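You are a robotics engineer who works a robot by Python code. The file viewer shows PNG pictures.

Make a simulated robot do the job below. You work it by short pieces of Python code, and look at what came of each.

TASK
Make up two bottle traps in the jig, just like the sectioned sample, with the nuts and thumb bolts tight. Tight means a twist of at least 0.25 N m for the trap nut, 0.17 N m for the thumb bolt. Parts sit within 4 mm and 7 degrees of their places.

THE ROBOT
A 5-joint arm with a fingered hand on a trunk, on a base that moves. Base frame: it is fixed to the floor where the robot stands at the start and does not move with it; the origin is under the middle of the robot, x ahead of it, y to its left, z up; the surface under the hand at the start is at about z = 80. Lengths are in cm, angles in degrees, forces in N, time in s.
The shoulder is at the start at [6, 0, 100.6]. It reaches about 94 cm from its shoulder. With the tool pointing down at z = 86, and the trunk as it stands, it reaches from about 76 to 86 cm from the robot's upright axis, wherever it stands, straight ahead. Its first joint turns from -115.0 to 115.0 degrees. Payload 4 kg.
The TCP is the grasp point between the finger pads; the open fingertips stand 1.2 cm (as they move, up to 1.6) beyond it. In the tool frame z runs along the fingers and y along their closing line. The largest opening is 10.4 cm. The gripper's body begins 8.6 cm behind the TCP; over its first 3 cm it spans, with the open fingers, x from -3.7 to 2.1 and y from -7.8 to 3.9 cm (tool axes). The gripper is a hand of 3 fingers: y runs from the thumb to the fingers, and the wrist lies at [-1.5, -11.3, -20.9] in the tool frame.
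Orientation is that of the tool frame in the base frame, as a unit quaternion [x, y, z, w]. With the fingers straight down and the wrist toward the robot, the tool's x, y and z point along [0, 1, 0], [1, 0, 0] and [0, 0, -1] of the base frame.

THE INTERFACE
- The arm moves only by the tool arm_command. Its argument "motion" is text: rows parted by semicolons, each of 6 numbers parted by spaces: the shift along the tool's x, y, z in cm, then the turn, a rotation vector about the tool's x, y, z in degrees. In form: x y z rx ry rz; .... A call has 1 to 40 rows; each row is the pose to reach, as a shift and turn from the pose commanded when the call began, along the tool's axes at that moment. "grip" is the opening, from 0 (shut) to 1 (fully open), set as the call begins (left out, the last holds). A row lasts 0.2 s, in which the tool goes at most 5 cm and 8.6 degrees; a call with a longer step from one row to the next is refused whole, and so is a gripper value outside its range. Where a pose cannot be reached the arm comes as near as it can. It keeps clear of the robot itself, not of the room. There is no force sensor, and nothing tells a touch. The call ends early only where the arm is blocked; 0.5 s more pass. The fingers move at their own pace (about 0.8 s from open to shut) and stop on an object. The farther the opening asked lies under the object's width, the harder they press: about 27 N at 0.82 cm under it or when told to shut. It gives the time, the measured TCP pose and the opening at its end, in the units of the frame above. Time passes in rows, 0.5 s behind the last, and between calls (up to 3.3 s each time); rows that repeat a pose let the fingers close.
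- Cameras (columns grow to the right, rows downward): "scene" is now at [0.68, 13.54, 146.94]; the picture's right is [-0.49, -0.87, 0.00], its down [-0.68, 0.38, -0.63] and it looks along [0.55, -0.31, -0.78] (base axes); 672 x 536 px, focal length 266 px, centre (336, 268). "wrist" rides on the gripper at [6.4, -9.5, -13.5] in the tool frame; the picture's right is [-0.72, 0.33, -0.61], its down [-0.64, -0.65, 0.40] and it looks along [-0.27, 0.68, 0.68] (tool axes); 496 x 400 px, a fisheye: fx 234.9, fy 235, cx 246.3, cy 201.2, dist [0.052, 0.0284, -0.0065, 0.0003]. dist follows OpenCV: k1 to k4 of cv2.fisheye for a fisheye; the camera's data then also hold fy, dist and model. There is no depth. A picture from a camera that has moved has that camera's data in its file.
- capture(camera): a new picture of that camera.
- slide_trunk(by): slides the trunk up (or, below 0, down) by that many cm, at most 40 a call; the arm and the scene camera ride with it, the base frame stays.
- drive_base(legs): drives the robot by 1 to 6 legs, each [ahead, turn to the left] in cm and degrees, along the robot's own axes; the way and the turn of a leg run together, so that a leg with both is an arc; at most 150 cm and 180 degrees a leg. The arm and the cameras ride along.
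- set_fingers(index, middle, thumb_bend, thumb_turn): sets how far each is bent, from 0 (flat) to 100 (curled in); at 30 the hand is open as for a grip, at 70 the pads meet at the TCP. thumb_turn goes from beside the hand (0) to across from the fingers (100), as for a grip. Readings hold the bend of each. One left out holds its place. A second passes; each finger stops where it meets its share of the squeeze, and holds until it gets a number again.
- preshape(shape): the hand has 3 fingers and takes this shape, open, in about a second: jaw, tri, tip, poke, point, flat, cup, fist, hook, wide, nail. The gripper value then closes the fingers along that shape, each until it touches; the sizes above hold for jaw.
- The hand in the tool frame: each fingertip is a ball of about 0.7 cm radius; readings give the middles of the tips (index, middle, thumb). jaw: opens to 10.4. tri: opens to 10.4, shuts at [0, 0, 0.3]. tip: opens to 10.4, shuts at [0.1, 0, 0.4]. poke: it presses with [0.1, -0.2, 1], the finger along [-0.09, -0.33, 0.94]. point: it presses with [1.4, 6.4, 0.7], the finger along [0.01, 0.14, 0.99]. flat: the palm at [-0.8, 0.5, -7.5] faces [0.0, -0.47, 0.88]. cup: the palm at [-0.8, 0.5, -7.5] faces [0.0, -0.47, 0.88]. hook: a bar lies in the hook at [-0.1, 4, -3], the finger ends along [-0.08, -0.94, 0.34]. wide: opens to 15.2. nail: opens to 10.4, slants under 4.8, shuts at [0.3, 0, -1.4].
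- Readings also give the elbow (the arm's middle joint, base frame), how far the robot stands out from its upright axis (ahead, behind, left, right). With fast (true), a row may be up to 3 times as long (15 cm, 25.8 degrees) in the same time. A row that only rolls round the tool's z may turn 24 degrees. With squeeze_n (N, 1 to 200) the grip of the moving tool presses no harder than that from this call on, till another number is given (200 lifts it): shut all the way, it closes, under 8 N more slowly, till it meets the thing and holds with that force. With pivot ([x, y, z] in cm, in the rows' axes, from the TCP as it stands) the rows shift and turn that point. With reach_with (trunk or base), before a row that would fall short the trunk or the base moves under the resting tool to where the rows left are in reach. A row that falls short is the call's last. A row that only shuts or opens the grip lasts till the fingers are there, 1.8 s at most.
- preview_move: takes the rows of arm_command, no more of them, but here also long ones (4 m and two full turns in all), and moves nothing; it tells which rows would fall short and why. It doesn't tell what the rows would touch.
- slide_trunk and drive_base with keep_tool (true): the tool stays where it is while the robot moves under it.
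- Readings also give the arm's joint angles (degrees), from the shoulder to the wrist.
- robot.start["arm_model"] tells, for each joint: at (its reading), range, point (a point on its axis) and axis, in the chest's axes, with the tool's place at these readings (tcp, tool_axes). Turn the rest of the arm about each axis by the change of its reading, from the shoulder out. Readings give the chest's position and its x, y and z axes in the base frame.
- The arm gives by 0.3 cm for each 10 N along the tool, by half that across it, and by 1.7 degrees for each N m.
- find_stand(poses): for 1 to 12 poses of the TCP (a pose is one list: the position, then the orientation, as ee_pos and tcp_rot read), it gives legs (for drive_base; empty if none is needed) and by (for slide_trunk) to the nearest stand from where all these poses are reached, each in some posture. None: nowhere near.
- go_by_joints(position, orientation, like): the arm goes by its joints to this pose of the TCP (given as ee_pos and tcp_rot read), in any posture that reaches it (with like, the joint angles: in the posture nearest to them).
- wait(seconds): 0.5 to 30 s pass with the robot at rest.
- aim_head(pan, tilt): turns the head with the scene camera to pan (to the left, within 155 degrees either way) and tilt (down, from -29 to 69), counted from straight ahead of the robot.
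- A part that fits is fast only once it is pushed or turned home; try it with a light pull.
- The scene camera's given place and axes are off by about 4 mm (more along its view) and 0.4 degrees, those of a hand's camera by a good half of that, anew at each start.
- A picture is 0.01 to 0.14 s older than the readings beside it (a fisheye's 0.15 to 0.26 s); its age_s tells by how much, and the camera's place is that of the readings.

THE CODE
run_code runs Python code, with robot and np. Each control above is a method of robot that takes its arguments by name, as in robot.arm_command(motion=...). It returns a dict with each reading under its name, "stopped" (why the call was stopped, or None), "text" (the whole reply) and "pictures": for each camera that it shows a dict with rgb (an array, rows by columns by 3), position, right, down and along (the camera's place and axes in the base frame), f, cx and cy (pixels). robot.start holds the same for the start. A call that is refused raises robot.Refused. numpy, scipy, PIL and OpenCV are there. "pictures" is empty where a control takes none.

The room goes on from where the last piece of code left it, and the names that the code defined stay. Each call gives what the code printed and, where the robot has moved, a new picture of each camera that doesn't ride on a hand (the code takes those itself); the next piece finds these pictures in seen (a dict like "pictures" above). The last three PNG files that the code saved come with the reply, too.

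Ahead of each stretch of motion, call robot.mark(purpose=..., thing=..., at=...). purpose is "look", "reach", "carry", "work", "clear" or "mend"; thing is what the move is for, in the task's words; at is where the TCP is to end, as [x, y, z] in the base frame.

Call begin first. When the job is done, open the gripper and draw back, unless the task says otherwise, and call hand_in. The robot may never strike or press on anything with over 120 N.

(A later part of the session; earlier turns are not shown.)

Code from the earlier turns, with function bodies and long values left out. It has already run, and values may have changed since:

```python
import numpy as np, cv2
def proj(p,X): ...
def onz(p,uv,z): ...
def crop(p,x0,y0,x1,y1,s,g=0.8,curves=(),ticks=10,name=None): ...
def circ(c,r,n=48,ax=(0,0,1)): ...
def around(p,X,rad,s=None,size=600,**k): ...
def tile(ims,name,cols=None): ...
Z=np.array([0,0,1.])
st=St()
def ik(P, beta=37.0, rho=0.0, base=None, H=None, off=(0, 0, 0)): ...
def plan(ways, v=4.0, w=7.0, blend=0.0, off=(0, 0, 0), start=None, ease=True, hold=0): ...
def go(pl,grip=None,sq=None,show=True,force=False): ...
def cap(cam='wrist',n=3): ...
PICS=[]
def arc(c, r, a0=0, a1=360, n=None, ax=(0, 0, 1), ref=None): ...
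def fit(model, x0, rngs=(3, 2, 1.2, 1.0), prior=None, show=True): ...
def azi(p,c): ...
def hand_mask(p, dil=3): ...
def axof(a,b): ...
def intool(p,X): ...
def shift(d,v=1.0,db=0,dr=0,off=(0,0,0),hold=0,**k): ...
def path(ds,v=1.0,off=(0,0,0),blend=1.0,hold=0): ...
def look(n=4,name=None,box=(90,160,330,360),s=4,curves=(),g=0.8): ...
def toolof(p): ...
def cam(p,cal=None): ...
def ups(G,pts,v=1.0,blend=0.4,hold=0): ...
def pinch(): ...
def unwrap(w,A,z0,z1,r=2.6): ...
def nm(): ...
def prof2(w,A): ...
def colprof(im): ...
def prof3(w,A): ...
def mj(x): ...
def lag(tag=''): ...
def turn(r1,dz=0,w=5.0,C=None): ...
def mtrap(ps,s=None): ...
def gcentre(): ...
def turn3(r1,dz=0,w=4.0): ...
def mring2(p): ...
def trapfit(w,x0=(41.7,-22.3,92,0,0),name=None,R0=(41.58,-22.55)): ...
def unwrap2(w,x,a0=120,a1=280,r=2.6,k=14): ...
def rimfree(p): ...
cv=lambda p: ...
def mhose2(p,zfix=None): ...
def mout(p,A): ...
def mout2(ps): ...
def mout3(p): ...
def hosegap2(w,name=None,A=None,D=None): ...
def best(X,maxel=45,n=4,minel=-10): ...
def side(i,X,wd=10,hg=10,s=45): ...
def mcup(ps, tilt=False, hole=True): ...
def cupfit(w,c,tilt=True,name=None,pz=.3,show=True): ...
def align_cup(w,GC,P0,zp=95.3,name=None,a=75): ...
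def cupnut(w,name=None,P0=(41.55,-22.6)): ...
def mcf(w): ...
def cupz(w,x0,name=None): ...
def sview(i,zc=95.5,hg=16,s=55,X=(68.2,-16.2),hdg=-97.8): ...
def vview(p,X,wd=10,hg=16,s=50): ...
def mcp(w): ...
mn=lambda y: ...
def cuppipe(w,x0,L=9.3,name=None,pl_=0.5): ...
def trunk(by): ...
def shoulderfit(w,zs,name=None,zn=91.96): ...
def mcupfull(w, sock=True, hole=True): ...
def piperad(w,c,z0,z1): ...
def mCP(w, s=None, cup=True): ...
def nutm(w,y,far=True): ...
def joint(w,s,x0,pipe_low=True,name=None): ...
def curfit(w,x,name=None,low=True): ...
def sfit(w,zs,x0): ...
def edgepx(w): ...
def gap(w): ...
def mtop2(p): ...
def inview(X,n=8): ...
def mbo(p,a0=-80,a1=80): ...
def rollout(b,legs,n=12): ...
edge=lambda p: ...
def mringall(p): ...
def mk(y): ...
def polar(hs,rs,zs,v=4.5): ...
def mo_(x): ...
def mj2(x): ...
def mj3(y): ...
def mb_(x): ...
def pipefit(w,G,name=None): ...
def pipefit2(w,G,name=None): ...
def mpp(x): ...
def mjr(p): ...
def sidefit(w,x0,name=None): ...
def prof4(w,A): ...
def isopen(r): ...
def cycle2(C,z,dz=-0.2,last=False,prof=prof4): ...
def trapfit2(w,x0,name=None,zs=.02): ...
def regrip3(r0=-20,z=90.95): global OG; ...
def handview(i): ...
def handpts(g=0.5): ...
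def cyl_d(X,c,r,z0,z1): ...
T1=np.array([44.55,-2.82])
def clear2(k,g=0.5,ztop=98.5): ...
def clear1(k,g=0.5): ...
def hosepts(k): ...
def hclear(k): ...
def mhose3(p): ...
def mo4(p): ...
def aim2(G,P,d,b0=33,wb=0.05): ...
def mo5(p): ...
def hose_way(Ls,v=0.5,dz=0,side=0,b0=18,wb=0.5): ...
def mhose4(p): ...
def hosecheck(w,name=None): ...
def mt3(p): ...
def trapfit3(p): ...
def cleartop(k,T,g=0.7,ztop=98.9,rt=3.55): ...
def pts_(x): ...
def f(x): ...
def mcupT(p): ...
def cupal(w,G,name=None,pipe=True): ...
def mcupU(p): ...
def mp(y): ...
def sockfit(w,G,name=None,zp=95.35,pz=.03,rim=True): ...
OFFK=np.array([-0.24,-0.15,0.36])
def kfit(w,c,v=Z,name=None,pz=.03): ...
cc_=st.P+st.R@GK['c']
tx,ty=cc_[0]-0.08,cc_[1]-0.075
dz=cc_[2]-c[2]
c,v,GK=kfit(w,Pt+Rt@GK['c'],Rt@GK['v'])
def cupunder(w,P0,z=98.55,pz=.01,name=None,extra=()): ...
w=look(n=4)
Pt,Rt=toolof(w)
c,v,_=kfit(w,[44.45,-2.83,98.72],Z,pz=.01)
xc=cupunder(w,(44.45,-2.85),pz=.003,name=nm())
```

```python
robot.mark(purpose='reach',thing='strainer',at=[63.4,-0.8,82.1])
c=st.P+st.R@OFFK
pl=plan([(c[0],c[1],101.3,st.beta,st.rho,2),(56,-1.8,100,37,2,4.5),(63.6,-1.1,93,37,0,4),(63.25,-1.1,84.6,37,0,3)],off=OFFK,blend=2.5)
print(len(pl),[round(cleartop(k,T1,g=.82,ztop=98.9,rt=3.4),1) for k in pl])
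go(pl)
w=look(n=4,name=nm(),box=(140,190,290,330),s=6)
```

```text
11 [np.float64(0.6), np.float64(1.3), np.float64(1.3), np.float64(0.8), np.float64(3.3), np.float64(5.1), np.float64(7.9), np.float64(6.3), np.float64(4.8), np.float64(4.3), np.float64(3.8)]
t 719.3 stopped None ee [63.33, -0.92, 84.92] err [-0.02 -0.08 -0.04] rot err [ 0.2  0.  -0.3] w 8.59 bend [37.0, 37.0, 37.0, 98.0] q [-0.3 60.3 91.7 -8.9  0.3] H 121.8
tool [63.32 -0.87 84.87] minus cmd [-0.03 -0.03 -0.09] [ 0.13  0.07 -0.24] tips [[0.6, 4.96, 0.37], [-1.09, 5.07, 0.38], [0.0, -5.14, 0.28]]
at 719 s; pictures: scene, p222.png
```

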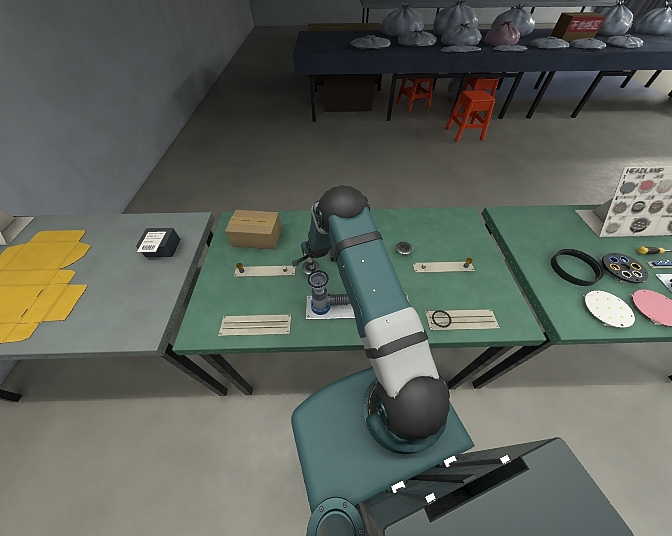

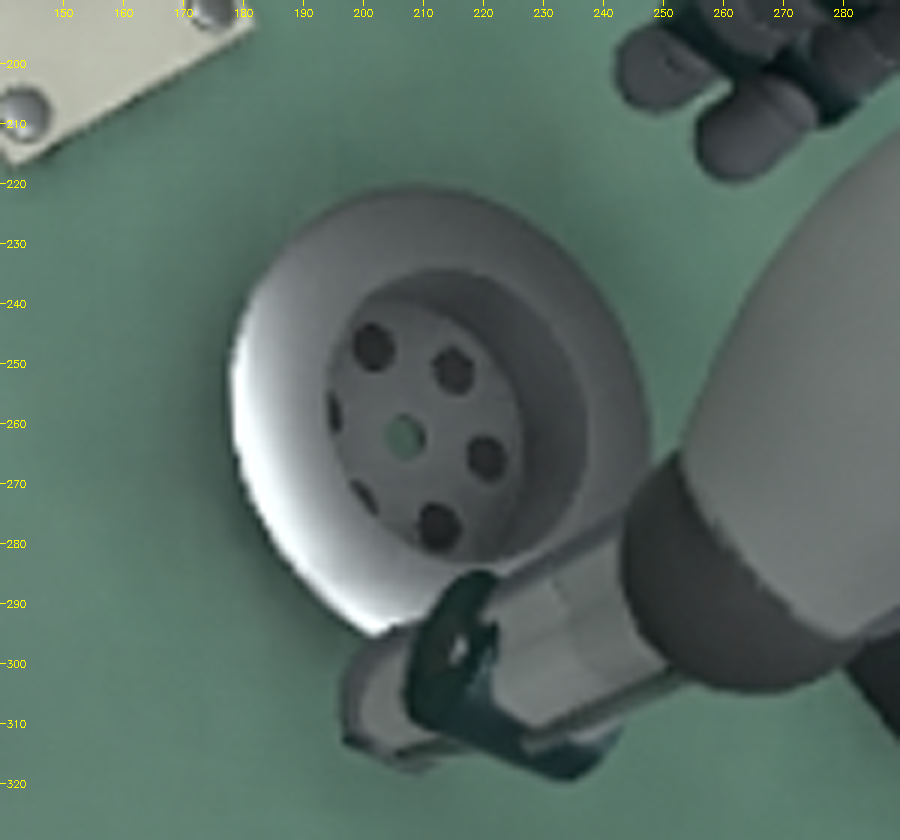

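```python
def mstr(p,D=None):
    # x: rim centre(3), tilt(2), r_rim, r_in, dz_in, dz_floor, r_hole
    def m(x):
        c=np.array(x[:3]); v=axof(x[3],x[4])[:,2]; az=azi(p,c); rr,ri,di,df,rh=x[5:10] if D is None else D
        return [(p,arc(c,rr,az-100,az+100,ax=v),'rgb',0),(p,arc(c,rr,az+105,az+255,ax=v),'rgb',0),(p,arc(c+v*di,ri,az-80,az+100,ax=v),'L',1),(p,arc(c+v*di,ri,az+110,az+250,ax=v),'L',1),(p,arc(c-v*df,rh,az-60,az+60,ax=v,n=6),'L',1),(p,arc(c-v*df,rh,az+100,az+260,ax=v,n=8),'rgb',0),(p,arc(c-v*df,ri,az-60,az+70,ax=v),'L',-1)]
    return m
m=mstr(w); x=fit(m,[63.2,-1.1,81.65,0,0,3.55,2.2,.2,1.5,.36],prior=[1,1,.001,.001,.001,.2,.2,.3,.5,.1],rngs=(5,3,2,1.2,1))
around(w,x[:3],4.6,size=900,curves=[k[1][0] for k in m(x)],name=nm()); print('floor z',x[2]-x[8])
print(inview([63.2,-1.1,81.5]))
```

```text
fit [63.14  -1.031 81.65   0.    -0.     3.551  2.196  0.085  1.666  0.368] sd [0.004 0.004 0.001 0.001 0.001 0.003 0.003 0.008 0.01  0.005] n 127 med 0.1 per curve [(21, 33), (16, 25), (25, 30), (20, 23), (6, 6), (8, 8), (21, 21)]
floor z 79.98380839750095
[(np.float64(21.0), -25, 290), (np.float64(21.8), 178, 180), (np.float64(22.1), 13, 13), (np.float64(38.1), -50, 0), (np.float64(38.4), 0, 227), (np.float64(39.8), 22, 26), (np.float64(44.1), 41, 126), (np.float64(44.9), 30, 117)]
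at 719 s; pictures: p223.png
```

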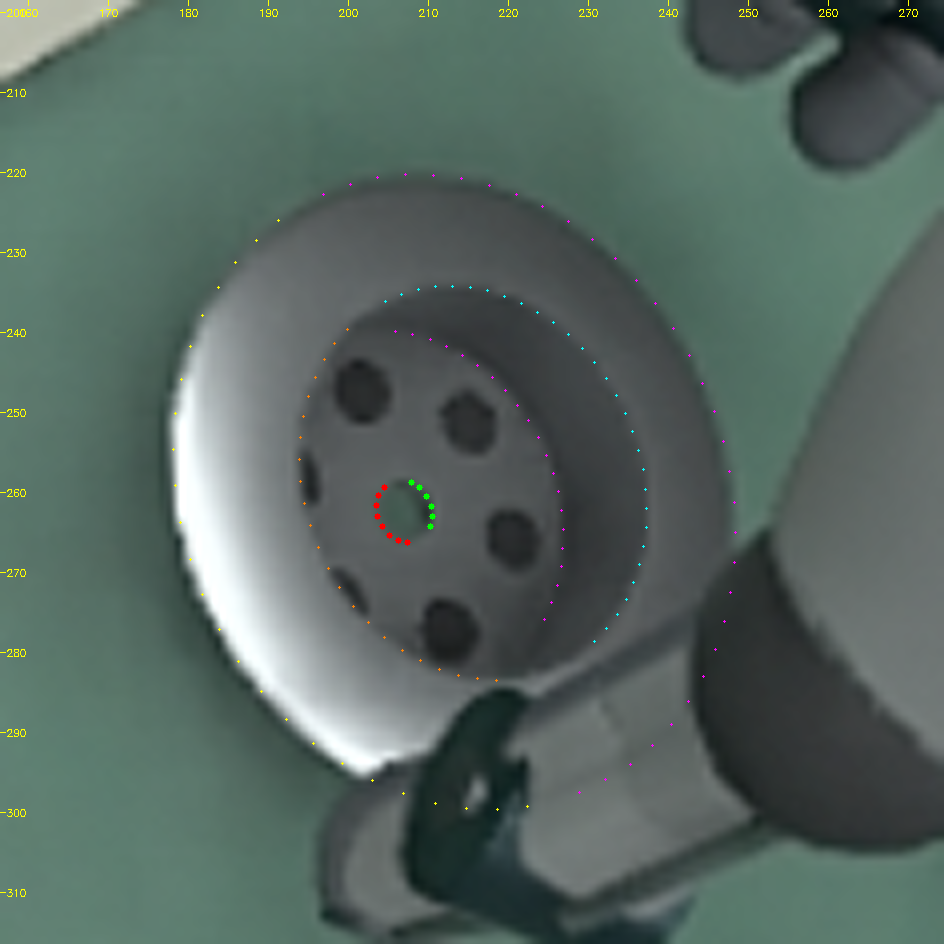

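```python
pA=cam(PICS[180]); pB=cam(PICS[13]); pC=cam(PICS[182])
for p in (pA,pB,pC): p['mask']=hand_mask(p)
for p in (pA,pB,pC):
    for zz in (81.65,81.95):
        mm=mstr(p,(3.551,2.196,.085,1.666,.368)); y=fit(mm,[63.1,-1.1,zz,0,0],prior=[1,1,.001,.001,.001],rngs=(5,3,2,1.2,1),show=False); print(p['position'].round(1),y[:3])
for zz in (81.65,81.95):
    y=fit(mstr(w,(3.551,2.196,.085,1.666,.368)),[63.1,-1.1,zz,0,0],prior=[1,1,.001,.001,.001],show=False); print('now',y[:3])
tile([around(p,[63.1,-1.1,81.5],5,size=500) for p in (pA,pB,pC)],nm())
# low side views
print(best([63.1,-1.1,81.5],maxel=35))
```

```text
[ 65.2  -1.2 103.2] [63.141 -1.214 81.65 ]
[ 65.2  -1.2 103.2] [63.22  -1.178 81.95 ]
[47.2 -4.7 96.4] [63.282 -1.129 81.65 ]
[47.2 -4.7 96.4] [62.998 -1.216 81.95 ]
[ 34.4 -10.1 118.2] [62.924 -1.329 81.65 ]
[ 34.4 -10.1 118.2] [62.689 -1.431 81.95 ]
now [63.141 -1.031 81.65 ]
now [62.946 -0.991 81.95 ]
[(np.float64(35.14329815782991), np.float64(32.45687971042755), 260), (np.float64(39.499089584116), np.float64(21.917349349308523), 239), (np.float64(42.53589512516477), np.float64(34.90217660420249), 281), (np.float64(44.05997227791136), np.float64(28.73816333635378), 126)]
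at 719 s; pictures: p224.png
```

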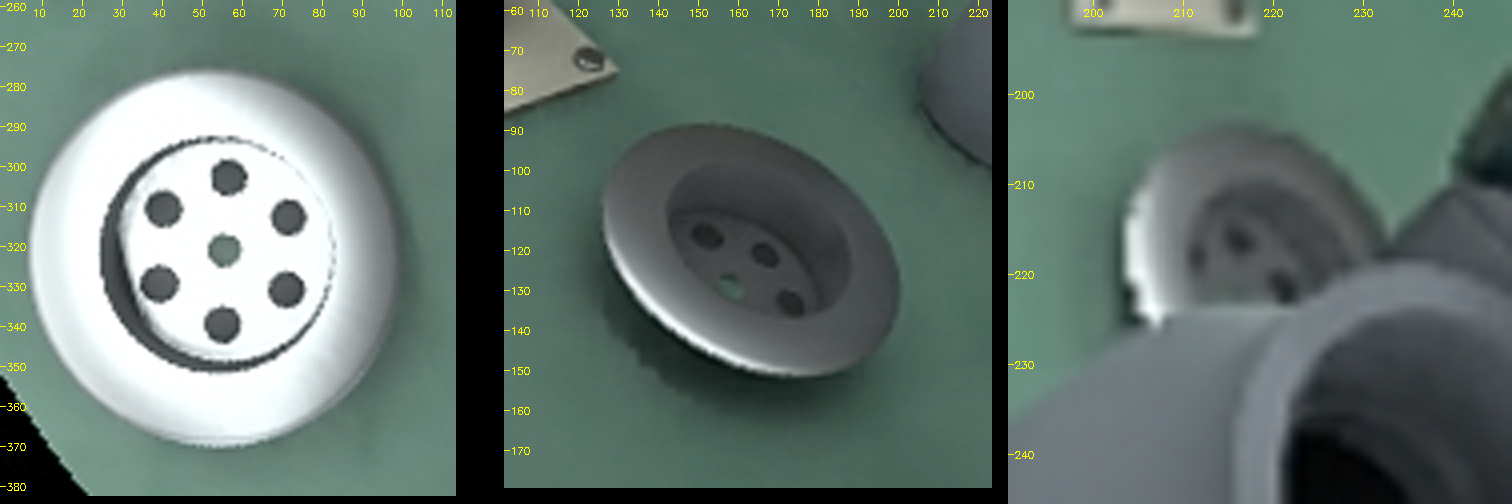

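```python
SD=(3.51,2.17,.085,1.65,.365)
pl=plan([(63.04,-0.98,81.85,37,0,1.1)],off=OFFK); print([round(cleartop(k,T1,g=.82,ztop=98.9,rt=3.4),1) for k in pl])
go(pl,grip=0.79); lag()
w=look(n=2); y=fit(mstr(w,SD),[63.0,-1.0,81.85,0,0],prior=[1,1,.001,.001,.001],rngs=(5,3,2,1.2,1)); print(intool(w,y[:3]))
y=fit(mstr(w,SD),[*y[:3],0,0],prior=[1,1,1,.001,.001]); print(intool(w,y[:3]))
```

```text
[np.float64(3.6), np.float64(3.2), np.float64(2.6), np.float64(2.2), np.float64(2.0)]
t 720.8 stopped None ee [63.17, -0.68, 82.19] err [ 0.03  0.04 -0.02] rot err [-0.1  0.1 -0.1] w 7.98 bend [39.0, 39.0, 40.0, 98.0] q [ -0.5  64.   89.6 -10.6   0. ] H 121.8
 dq [-0.01  0.   -0.26  0.25  0.  ] dP [ 0.03  0.04 -0.02] tips [0.59, 4.69, 0.42] [0.0, -4.86, 0.28] w 7.98
tool [63.18 -0.66 82.27] minus cmd [0.04 0.05 0.06] [-0.05  0.07  0.03] tips [[0.59, 4.69, 0.42], [-1.1, 4.8, 0.35], [0.0, -4.86, 0.28]]
fit [63.255 -1.078 81.85  -0.    -0.   ] sd [0.011 0.011 0.001 0.001 0.001] n 85 med 0.26 per curve [(13, 33), (10, 25), (14, 30), (15, 23), (6, 6), (8, 8), (14, 21)]
[-0.423 -0.001  0.415]
fit [62.961 -1.022 82.217  0.    -0.   ] sd [0.026 0.008 0.034 0.001 0.001] n 94 med 0.2 per curve [(14, 33), (15, 25), (14, 30), (17, 23), (6, 6), (8, 8), (15, 21)]
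[-0.314 -0.28   0.048]
at 721 s; pictures: scene
```

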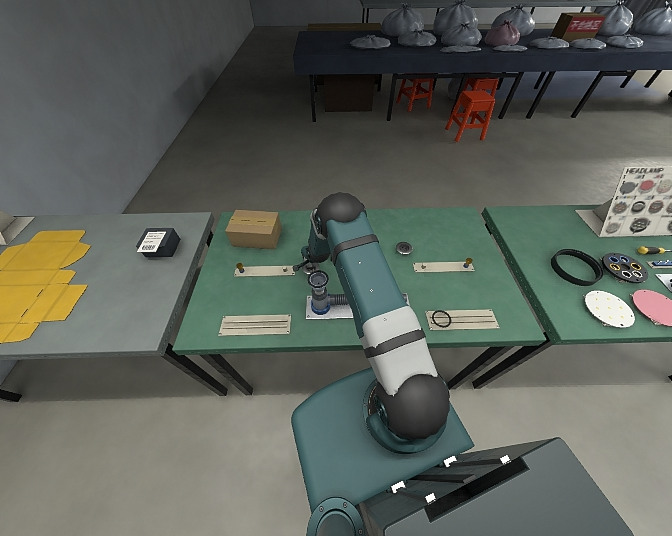

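```python
go(shift((0.05,-0.08,0),v=0.3),grip=0.0,sq=6); print(st.r['fingertips'],gcentre())
w=look(n=3)
def sfit2(w,c,v=Z,name=None,pz=.01,D=None):
    m=mstr(w,SD if D is None else D); x=fit(m,[*c,-np.degrees(v[1]),np.degrees(v[0])],prior=[1,1,pz,4,4],rngs=(4,3,2,1.2,1))
    v=axof(x[3],x[4])[:,2]; c=x[:3]; Pt,Rt=toolof(w); G=dict(c=intool(w,c),v=Rt.T@v)
    print('strainer',c.round(2),'v',v.round(3),G,'tips r,z',[(round(float(np.linalg.norm(np.cross(t-G['c'],G['v']))),2),round(float((t-G['c'])@G['v']),2)) for t in np.array(st.r['fingertips'])])
    if name: around(w,c,6,size=800,curves=[k[1][0] for k in m(x)],name=name)
    return c,v,G
c,v,GS=sfit2(w,[63.2,-1.05,81.87],name=nm(),pz=.002)
```

```text
t 721.4 stopped None ee [63.11, -0.68, 82.32] err [-0.08  0.12  0.11] rot err [-0.1  0.1 -0. ] w 6.56 bend [45.0, 44.0, 45.0, 99.0] q [ -0.4  64.   89.7 -10.7   0. ] H 121.8
[[0.62, 3.9, 0.39], [-1.05, 4.14, 0.4], [0.0, -4.21, 0.36]] (array([-0.803, -0.07 ,  0.383]), np.float64(4.2171825502590305))
tool [63.2  -0.76 82.28] minus cmd [0.01 0.04 0.07] [-0.07  0.08  0.02] tips [[0.62, 3.9, 0.39], [-1.05, 4.14, 0.4], [0.0, -4.21, 0.36]]
fit [63.272 -1.081 81.87  -0.086 -1.237] sd [0.011 0.009 0.003 0.384 0.29 ] n 94 med 0.25 per curve [(13, 33), (14, 25), (15, 30), (17, 23), (6, 6), (8, 8), (16, 21)]
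strainer [63.27 -1.08 81.87] v [-0.022  0.001  1.   ] {'c': array([-0.332,  0.009,  0.412]), 'v': array([ 0.005, -0.023, -1.   ])} tips r,z [(4.01, -0.06), (4.19, -0.08), (4.23, 0.15)]
at 721 s; pictures: scene, p225.png
```

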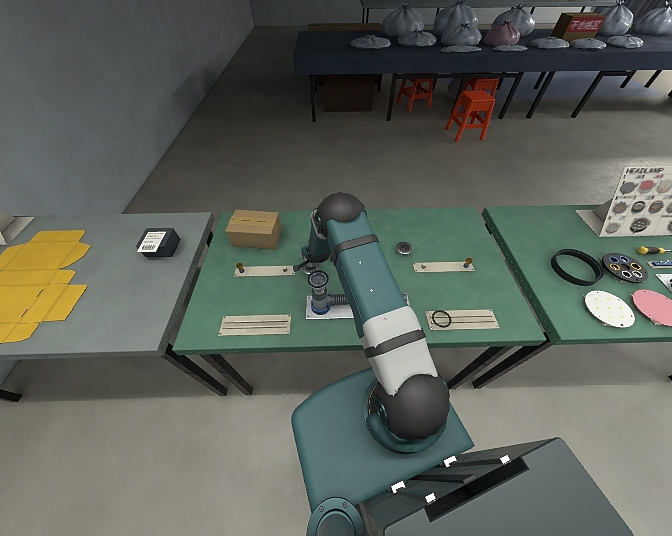

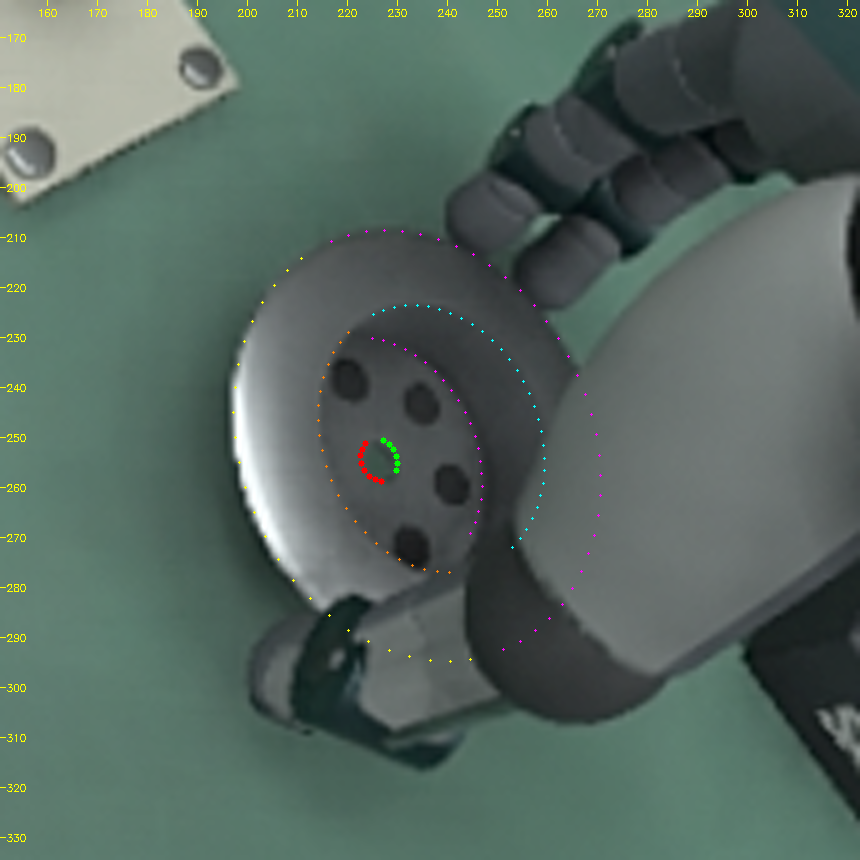

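```python
robot.mark(purpose='carry',thing='strainer',at=[44.7,-2.5,99.6])
go(shift((0,0,0),hold=1),show=False); print(st.r['fingertips'])
go(shift((0,0,3),v=1.0)); print(st.r['fingertips'])
w=look(n=3); Pt,Rt=toolof(w)
c,v,GS=sfit2(w,Pt+Rt@GS['c'],name=nm(),pz=.02)
```

```text
[[0.58, 3.93, 0.38], [-1.04, 4.07, 0.42], [-0.01, -3.96, 0.29]]
t 723.7 stopped None ee [63.22, -0.72, 85.41] err [0.03 0.08 0.2 ] rot err [-0.1  0.1 -0. ] w 3.23 bend [58.0, 56.0, 59.0, 100.0] q [-0.5 59.7 92.1 -8.7  0. ] H 121.8
[[0.56, 2.3, 0.37], [-1.12, 2.6, 0.4], [0.07, -2.28, 0.3]]
tool [63.24 -0.73 85.33] minus cmd [0.04 0.07 0.12] [-0.07  0.12  0.1 ] tips [[0.56, 2.3, 0.37], [-1.12, 2.6, 0.4], [0.07, -2.28, 0.3]]
fit [63.272 -1.065 84.915  2.341 -1.885] sd [0.041 0.021 0.031 0.98  0.812] n 32 med 0.31 per curve [(7, 33), (6, 25), (4, 30), (3, 23), (0, 6), (1, 8), (6, 21)]
strainer [63.27 -1.06 84.92] v [-0.033 -0.041  0.999] {'c': array([-0.338, -0.026,  0.415]), 'v': array([-0.035, -0.042, -0.999])} tips r,z [(2.49, -0.08), (2.74, -0.07), (2.28, 0.2)]
at 725 s; pictures: scene, p226.png
```

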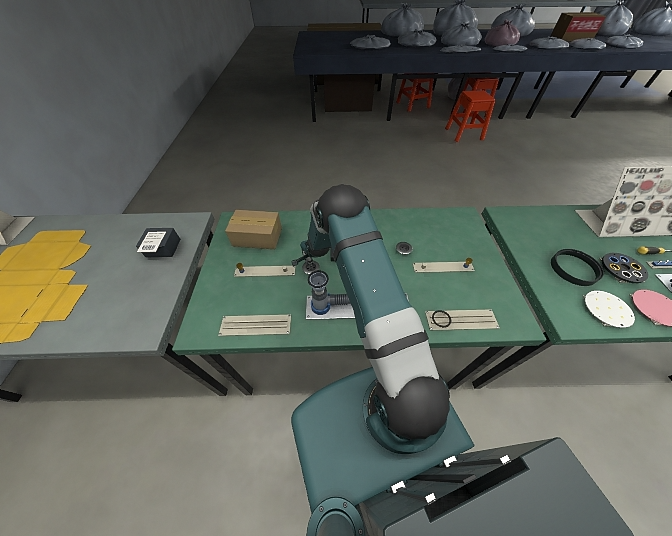

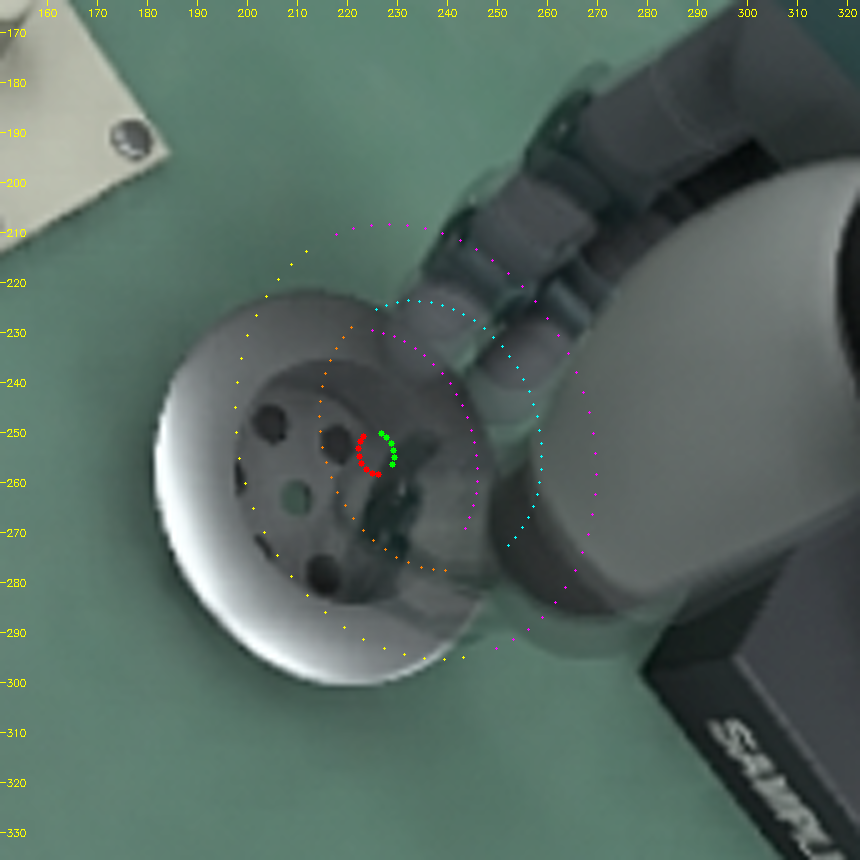

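```python
robot.mark(purpose='mend',thing='strainer',at=[63.3,-0.9,82.0])
go(shift((0,0,0)),grip=0.8,show=False); print(st.r['fingertips'])
w=look(n=3); m=mstr(w,SD); y=fit(m,[63.4,-1.3,81.8,0,0],prior=[1,1,.001,.001,.001],rngs=(6,4,2,1.2,1)); print(intool(w,y[:3]))
around(w,y[:3],6,size=700,curves=[k[1][0] for k in m(y)],name=nm())
# joint fit of the rim height from this stand's earlier views
idx=[i for i in (212,215,221,227,233,239,260,281,290) if PICS[i]['rgb'].shape[1]==496]
ps=[cam(PICS[i]) for i in idx]
for i,p in zip(idx,ps):
    p['mask']=hand_mask(p); d=np.array([63.1,-1.05,81.8])-p['position']
    try:
        mm=mstr(p,SD); yy=fit(lambda x:mm(x)[:4],[63.1,-1.05,81.8,0,0],prior=[1,1,.001,.001,.001],rngs=(4,3,2,1.2,1),show=False)
        print(i,'el %.0f'%np.degrees(np.arcsin(-d[2]/np.linalg.norm(d))),'cot %.2f'%(np.hypot(*d[:2])/-d[2]),yy[:3].round(2))
    except Exception as e: print(i,e)
```

```text
[[0.59, 4.8, 0.42], [-1.16, 4.88, 0.31], [0.02, -4.9, 0.38]]
tool [63.24 -0.72 85.33] minus cmd [0.04 0.07 0.12] [-0.07  0.12  0.1 ] tips [[0.59, 4.8, 0.42], [-1.16, 4.88, 0.31], [0.02, -4.9, 0.38]]
fit [63.471 -1.203 81.8   -0.    -0.   ] sd [0.016 0.019 0.002 0.002 0.002] n 99 med 0.35 per curve [(19, 33), (7, 25), (24, 30), (10, 23), (6, 6), (8, 8), (20, 21)]
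[-0.511  0.15   3.527]
212 el 43 cot 1.06 [62.77 -1.07 81.8 ]
215 el 40 cot 1.20 [62.92 -1.04 81.8 ]
221 el 41 cot 1.14 [63.25 -1.09 81.8 ]
227 el 42 cot 1.11 [63.29 -1.07 81.8 ]
233 el 22 cot 2.47 [62.3 -1.1 81.8]
239 el 22 cot 2.54 [63.12 -1.21 81.8 ]
260 el 32 cot 1.60 [63.21 -1.2  81.8 ]
281 el 35 cot 1.45 [63.38 -1.11 81.8 ]
290 el 56 cot 0.68 [63.05 -0.98 81.8 ]
at 726 s; pictures: scene, p227.png
```

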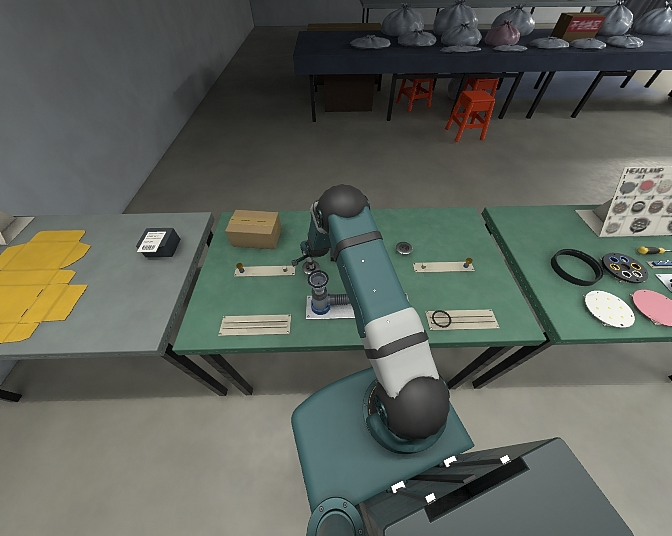

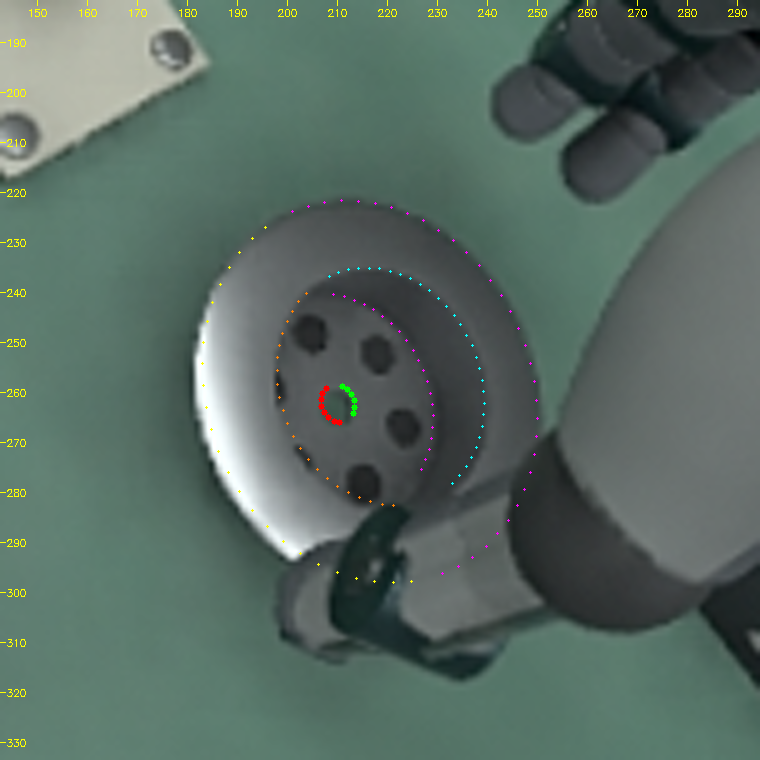

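```python
SD=(3.555,2.198,.085,1.668,.368); OFFS2=np.array([-0.26,-0.05,0.36])
go(plan([(63.38,-1.22,81.52,37.6,0,1.2)],off=OFFS2)); lag()
go(shift((0,0,0),hold=2),grip=0.0,sq=8); print(st.r['fingertips'],gcentre())
w=look(n=3); Pt,Rt=toolof(w); print((np.array(st.r['fingertips'])@Rt.T+Pt)[:,2])
c,v,GS=sfit2(w,[63.4,-1.2,81.8],name=nm(),pz=.1)
```

```text
t 726.9 stopped None ee [63.24, -0.83, 81.97] err [-0.14  0.13  0.09] rot err [-0.1  0.3  0.3] w 8.08 bend [38.0, 38.0, 39.0, 98.0] q [ -0.3  64.4  89.6 -11.3  -0.2] H 121.8
 dq [-0.07 -0.22  0.06  0.46 -0.2 ] dP [-0.14  0.13  0.09] tips [0.59, 4.8, 0.42] [0.02, -4.9, 0.38] w 8.08
t 729.0 stopped None ee [63.26, -0.82, 82.0] err [-0.12  0.14  0.12] rot err [-0.1  0.3  0.3] w 4.19 bend [58.0, 52.0, 56.0, 100.0] q [ -0.3  64.4  89.6 -11.3  -0.2] H 121.8
[[0.53, 2.38, 0.35], [-1.09, 3.15, 0.42], [0.08, -2.44, 0.14]] (array([-1.527,  0.141,  0.303]), np.float64(3.0405398735964195))
tool [63.3  -0.87 81.96] minus cmd [-0.08  0.08  0.08] [-0.19  0.29  0.3 ] tips [[0.53, 2.38, 0.35], [-1.09, 3.15, 0.42], [0.08, -2.44, 0.14]]
[81.625 81.563 81.813]
fit [63.523 -1.234 81.811  0.711 -3.633] sd [0.095 0.028 0.113 0.909 0.93 ] n 33 med 0.27 per curve [(4, 33), (5, 25), (4, 30), (3, 23), (0, 6), (3, 8), (9, 21)]
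strainer [63.52 -1.23 81.81] v [-0.063 -0.012  0.998] {'c': array([-0.397,  0.153,  0.155]), 'v': array([-0.003, -0.06 , -0.998])} tips r,z [(2.4, -0.33), (3.06, -0.44), (2.63, 0.17)]
at 729 s; pictures: scene, p228.png
```

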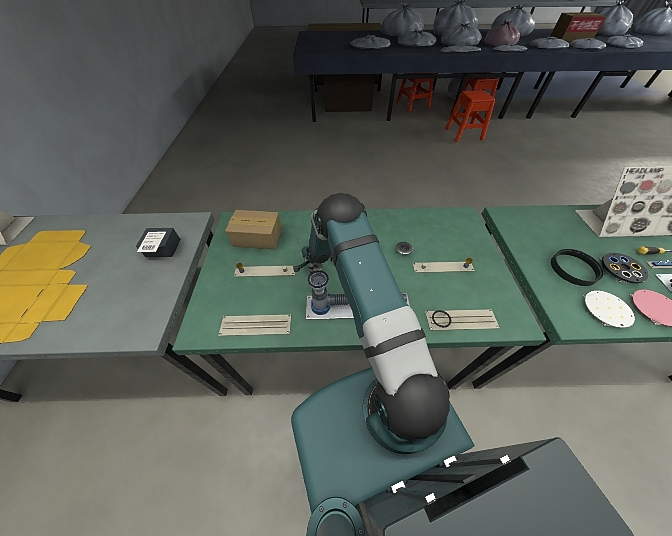

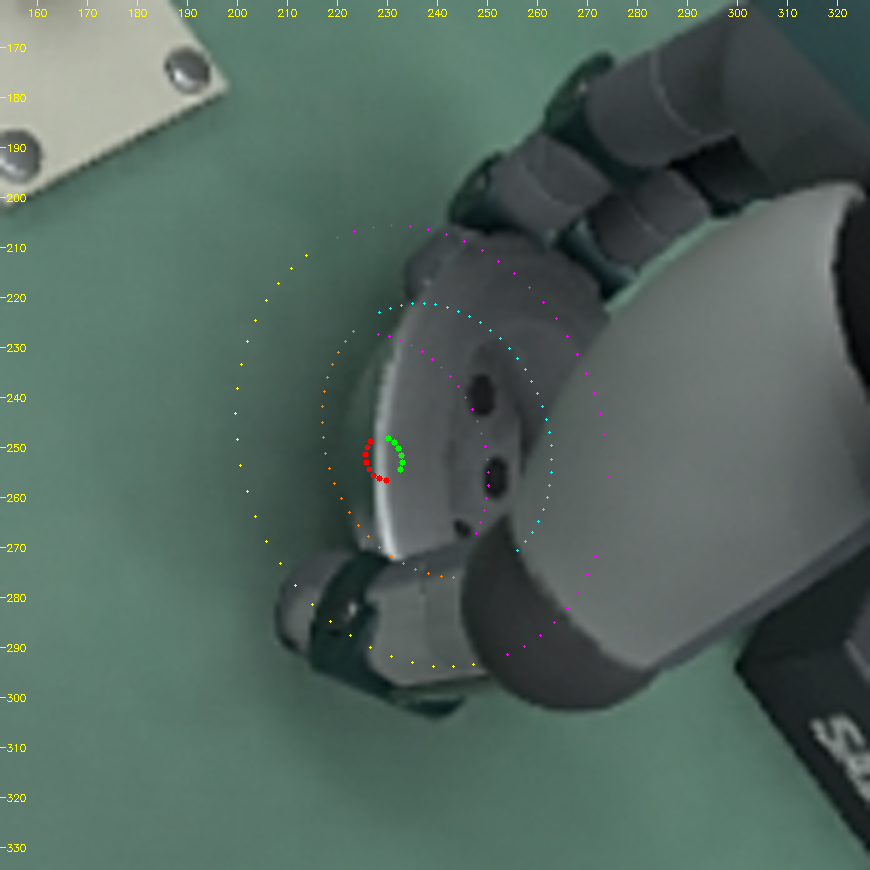

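```python
w=look(n=4); crop(w,195,185,305,305,9,name=nm(),g=0.6)
s=cam(cap('scene',n=6)); around(s,[63.3,-1.5,82.5],8,size=800,name=nm())
```

```text
tool [63.3  -0.87 81.96] minus cmd [-0.08  0.08  0.08] [-0.19  0.29  0.3 ] tips [[0.53, 2.38, 0.35], [-1.09, 3.15, 0.42], [0.08, -2.44, 0.14]]
at 729 s; pictures: p229.png, p230.png
```

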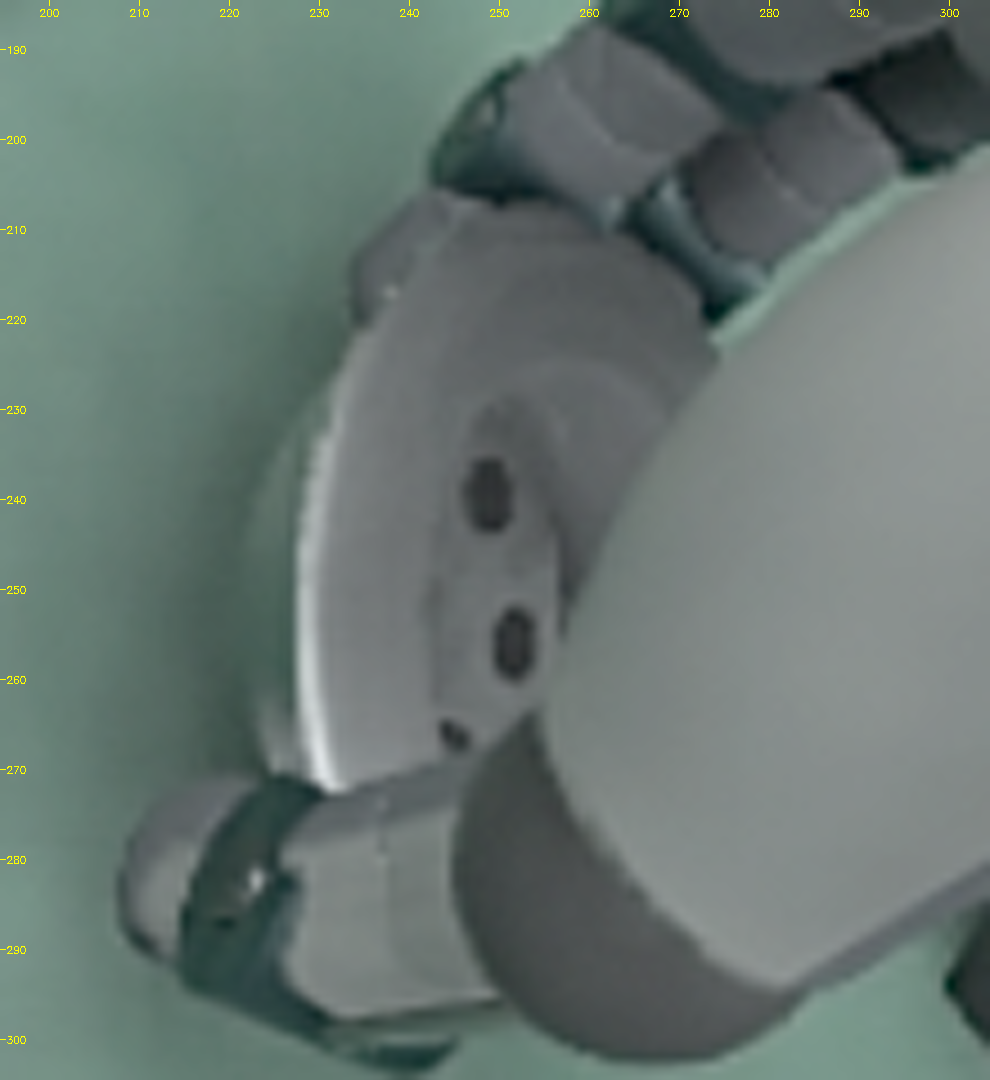

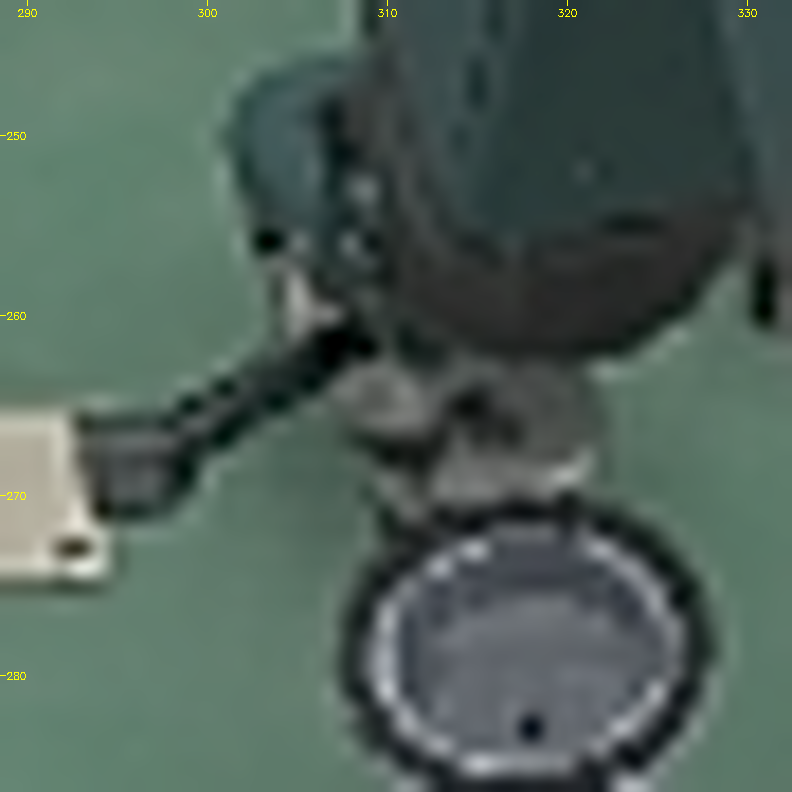

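```python
import inspect
w=look(4,name=nm(),box=(120,140,380,360),s=4)
print(st.P,st.beta,st.rho,st.H,st.r['gripper_width'])
print({k:v for k,v in st.r.items() if k not in('pictures','text')})
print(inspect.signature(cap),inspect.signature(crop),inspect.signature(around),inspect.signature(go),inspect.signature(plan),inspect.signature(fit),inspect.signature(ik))
```

```text
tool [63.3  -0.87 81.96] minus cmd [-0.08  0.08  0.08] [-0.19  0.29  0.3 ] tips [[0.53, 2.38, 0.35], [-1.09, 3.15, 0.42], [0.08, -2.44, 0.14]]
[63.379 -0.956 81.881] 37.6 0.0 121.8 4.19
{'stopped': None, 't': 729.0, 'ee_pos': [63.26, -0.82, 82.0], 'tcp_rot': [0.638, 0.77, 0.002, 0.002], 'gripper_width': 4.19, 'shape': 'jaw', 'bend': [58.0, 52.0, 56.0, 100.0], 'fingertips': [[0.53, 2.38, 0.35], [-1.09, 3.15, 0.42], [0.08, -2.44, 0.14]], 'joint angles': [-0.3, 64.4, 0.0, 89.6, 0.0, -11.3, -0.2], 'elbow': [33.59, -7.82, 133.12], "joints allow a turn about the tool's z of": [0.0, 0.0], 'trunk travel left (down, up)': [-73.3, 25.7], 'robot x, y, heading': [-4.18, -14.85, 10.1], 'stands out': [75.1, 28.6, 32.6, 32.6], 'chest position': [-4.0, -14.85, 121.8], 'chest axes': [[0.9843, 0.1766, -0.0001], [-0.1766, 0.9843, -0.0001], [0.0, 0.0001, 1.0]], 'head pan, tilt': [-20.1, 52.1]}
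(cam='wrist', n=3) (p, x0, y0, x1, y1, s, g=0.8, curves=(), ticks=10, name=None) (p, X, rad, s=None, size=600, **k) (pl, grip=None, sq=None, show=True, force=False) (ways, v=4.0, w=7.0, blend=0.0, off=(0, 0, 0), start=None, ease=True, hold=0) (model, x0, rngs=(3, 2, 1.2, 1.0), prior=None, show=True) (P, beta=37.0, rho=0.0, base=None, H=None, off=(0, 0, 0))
at 729 s; pictures: p231.png
```

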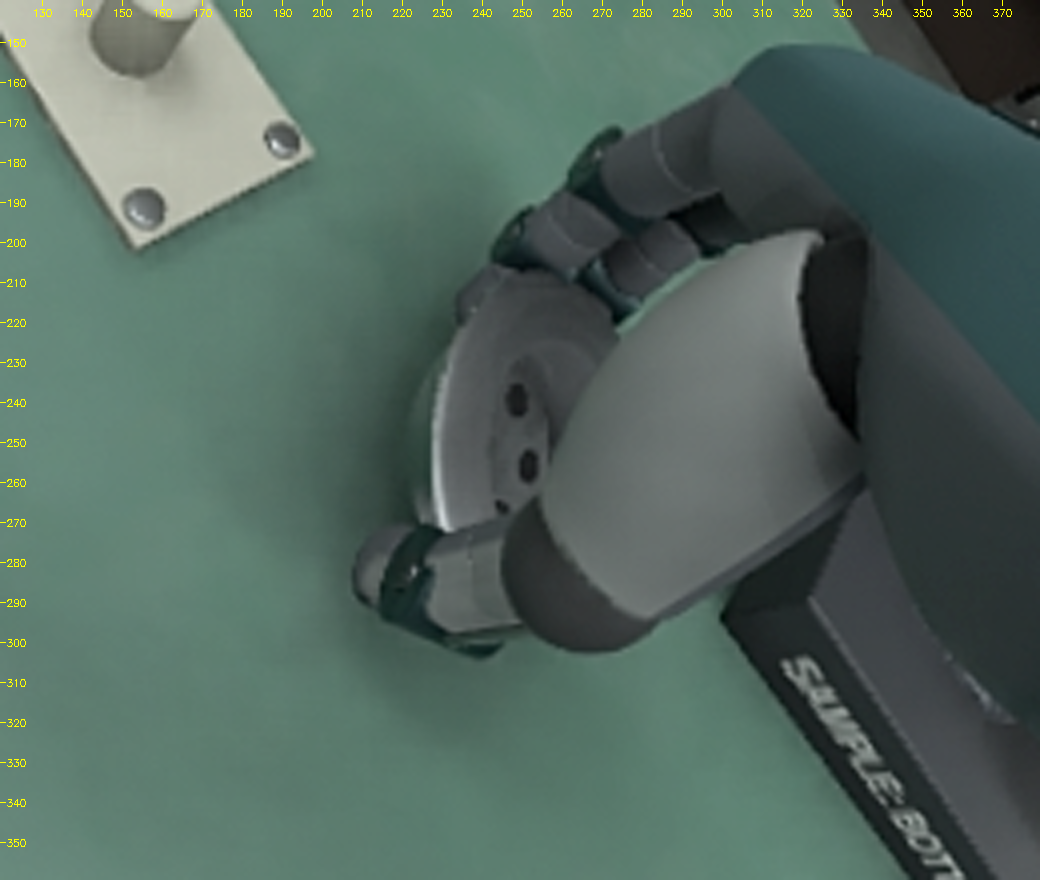

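```python
S=cap('scene',4); s=cam(S)
around(s,np.array([63.3,-1.5,82.5]),9,size=700,name=nm())
Pt,Rt=toolof(w)
print(Pt,Rt)
# manual points on rim in wrist picture
pts_r=[(231,271),(228,255),(228,243),(230,230),(235,220),(241,211),(249,207),(258,208),(267,213),(273,220)]
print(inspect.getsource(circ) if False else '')
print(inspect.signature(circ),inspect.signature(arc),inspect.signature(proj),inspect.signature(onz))
crop(w,205,190,290,290,9,name=nm())
```

```text
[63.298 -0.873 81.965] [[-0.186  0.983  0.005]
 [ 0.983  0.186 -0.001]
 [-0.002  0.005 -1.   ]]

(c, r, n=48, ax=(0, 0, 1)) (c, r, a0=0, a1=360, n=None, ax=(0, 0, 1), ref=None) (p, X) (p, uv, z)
at 729 s; pictures: p232.png, p233.png
```

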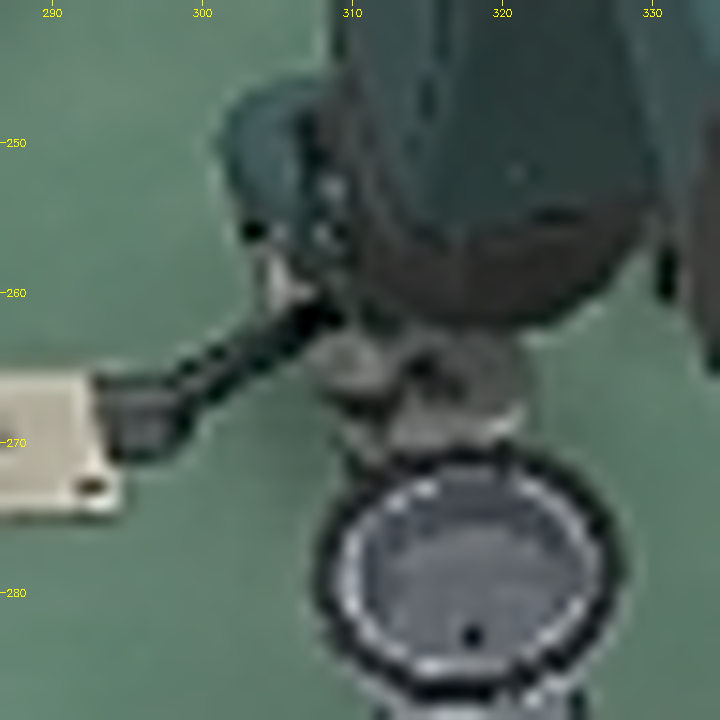

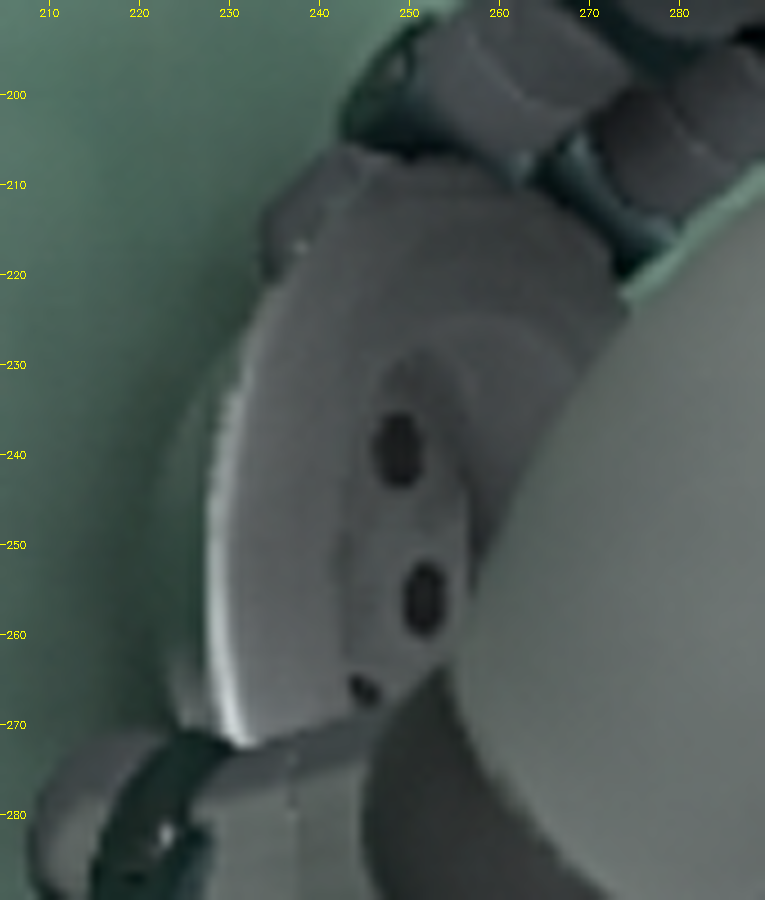

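```python
from scipy.optimize import least_squares
rim=np.array([(231,272),(228.5,263),(227.5,252),(228.3,240),(231,229),(235,221),(241,212),(248,207.5),(256,207.3),(264,211),(271,217),(274,222)])
inn=np.array([(243,266),(242,255),(243,244),(247,231),(252,226),(258,224.5),(264,226),(268,229)])
def dcurve(P,C):
    d=np.linalg.norm(P[:,None]-C[None],axis=2); return d.min(1)
def res(x):
    c=x[:3]; v=axof(x[3],x[4])[:,2]
    return np.r_[dcurve(rim,proj(w,circ(c,3.555,720,v))),0.5*dcurve(inn,proj(w,circ(c+v*0.085,2.198,720,v)))]
for x0 in ([63.3,-1.5,82.7,20,0],[63.3,-1.5,82.7,-20,0],[63.3,-1.5,82.7,0,0],[63.3,-1.5,82.7,35,10]):
    s_=least_squares(res,x0); v=axof(*s_.x[3:5])[:,2]; print(s_.x.round(2),v.round(2),np.sqrt(np.mean(s_.fun**2)).round(2))
    c=s_.x[:3]
c=s_.x[:3]; G=dict(c=intool(w,c),v=Rt.T@v); print(G)
print('tips r,z',[(round(float(np.linalg.norm(np.cross(t-G['c'],G['v']))),2),round(float((t-G['c'])@G['v']),2)) for t in np.array(st.r['fingertips'])])
crop(w,205,190,290,290,9,name=nm(),curves=[circ(c,3.555,90,v),circ(c+v*.085,2.198,90,v),circ(c-v*1.668,2.198,90,v),circ(c-v*1.8,2.35,90,v),circ(c-v*1.668,.368,20,v)])
print('lowest',circ(c-v*1.8,2.35,90,v)[:,2].min(),circ(c,3.555,90,v)[:,2].min())
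```

```text
[63.46 -2.25 83.15 16.69  1.32] [ 0.02 -0.29  0.96] 0.3
[63.73 -2.29 82.86 17.36  0.56] [ 0.01 -0.3   0.95] 0.29
[63.89 -2.34 82.7  17.05  0.02] [ 0.   -0.29  0.96] 0.29
[63.55 -2.27 83.05 16.77  1.04] [ 0.02 -0.29  0.96] 0.28
{'c': array([-1.421, -0.001, -1.082]), 'v': array([-0.289, -0.031, -0.957])}
tips r,z [(2.74, -2.01), (3.1, -1.63), (2.71, -1.53)]
lowest 80.64781562264439 82.0227321481932
at 729 s; pictures: p234.png
```

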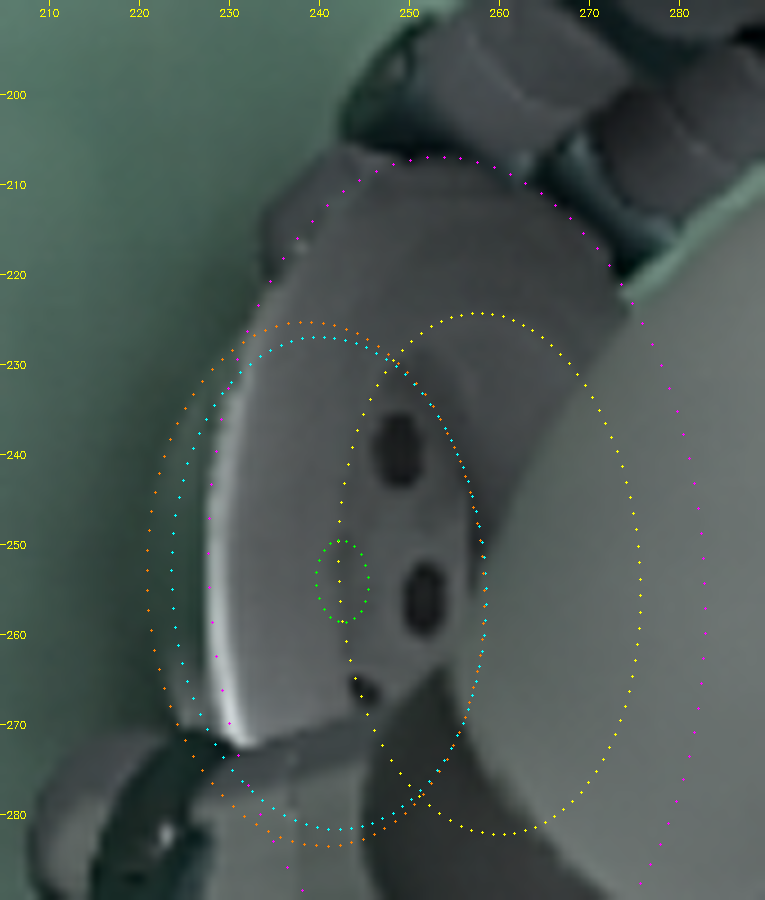

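```python
k=ik(st.P+[0,-0.5,-0.6],37.6,0); print(cleartop(k,T1,0.85,98.9,3.7))
robot.mark(purpose='mend',thing='strainer',at=list((st.P+[0,0,-0.6]).round(1)))
go(shift((0,0,-0.6),v=0.6),show=False)
go(shift((0,0,0)),grip=0.8,show=False)
w=look(4,name=nm(),box=(150,160,330,330),s=5)
c,v,G=sfit2(w,np.array([63.5,-1.65,81.8]),name=nm())
```

```text
1.2603442898114616
tool [63.26 -0.82 81.43] minus cmd [-0.12  0.14  0.15] [-0.19  0.26  0.29] tips [[0.51, 4.81, 0.35], [-1.12, 4.84, 0.34], [0.02, -5.0, 0.26]]
fit [63.448 -1.669 81.802 -3.962 -0.763] sd [0.028 0.015 0.013 1.094 0.767] n 34 med 0.26 per curve [(4, 33), (5, 25), (6, 30), (7, 23), (1, 6), (6, 8), (0, 21)]
strainer [63.45 -1.67 81.8 ] v [-0.013  0.069  0.998] {'c': array([-0.87 ,  0.032, -0.369]), 'v': array([ 0.068,  0.005, -0.998])} tips r,z [(4.99, -0.6), (4.82, -0.7), (5.11, -0.59)]
at 731 s; pictures: scene, p235.png, p236.png
```

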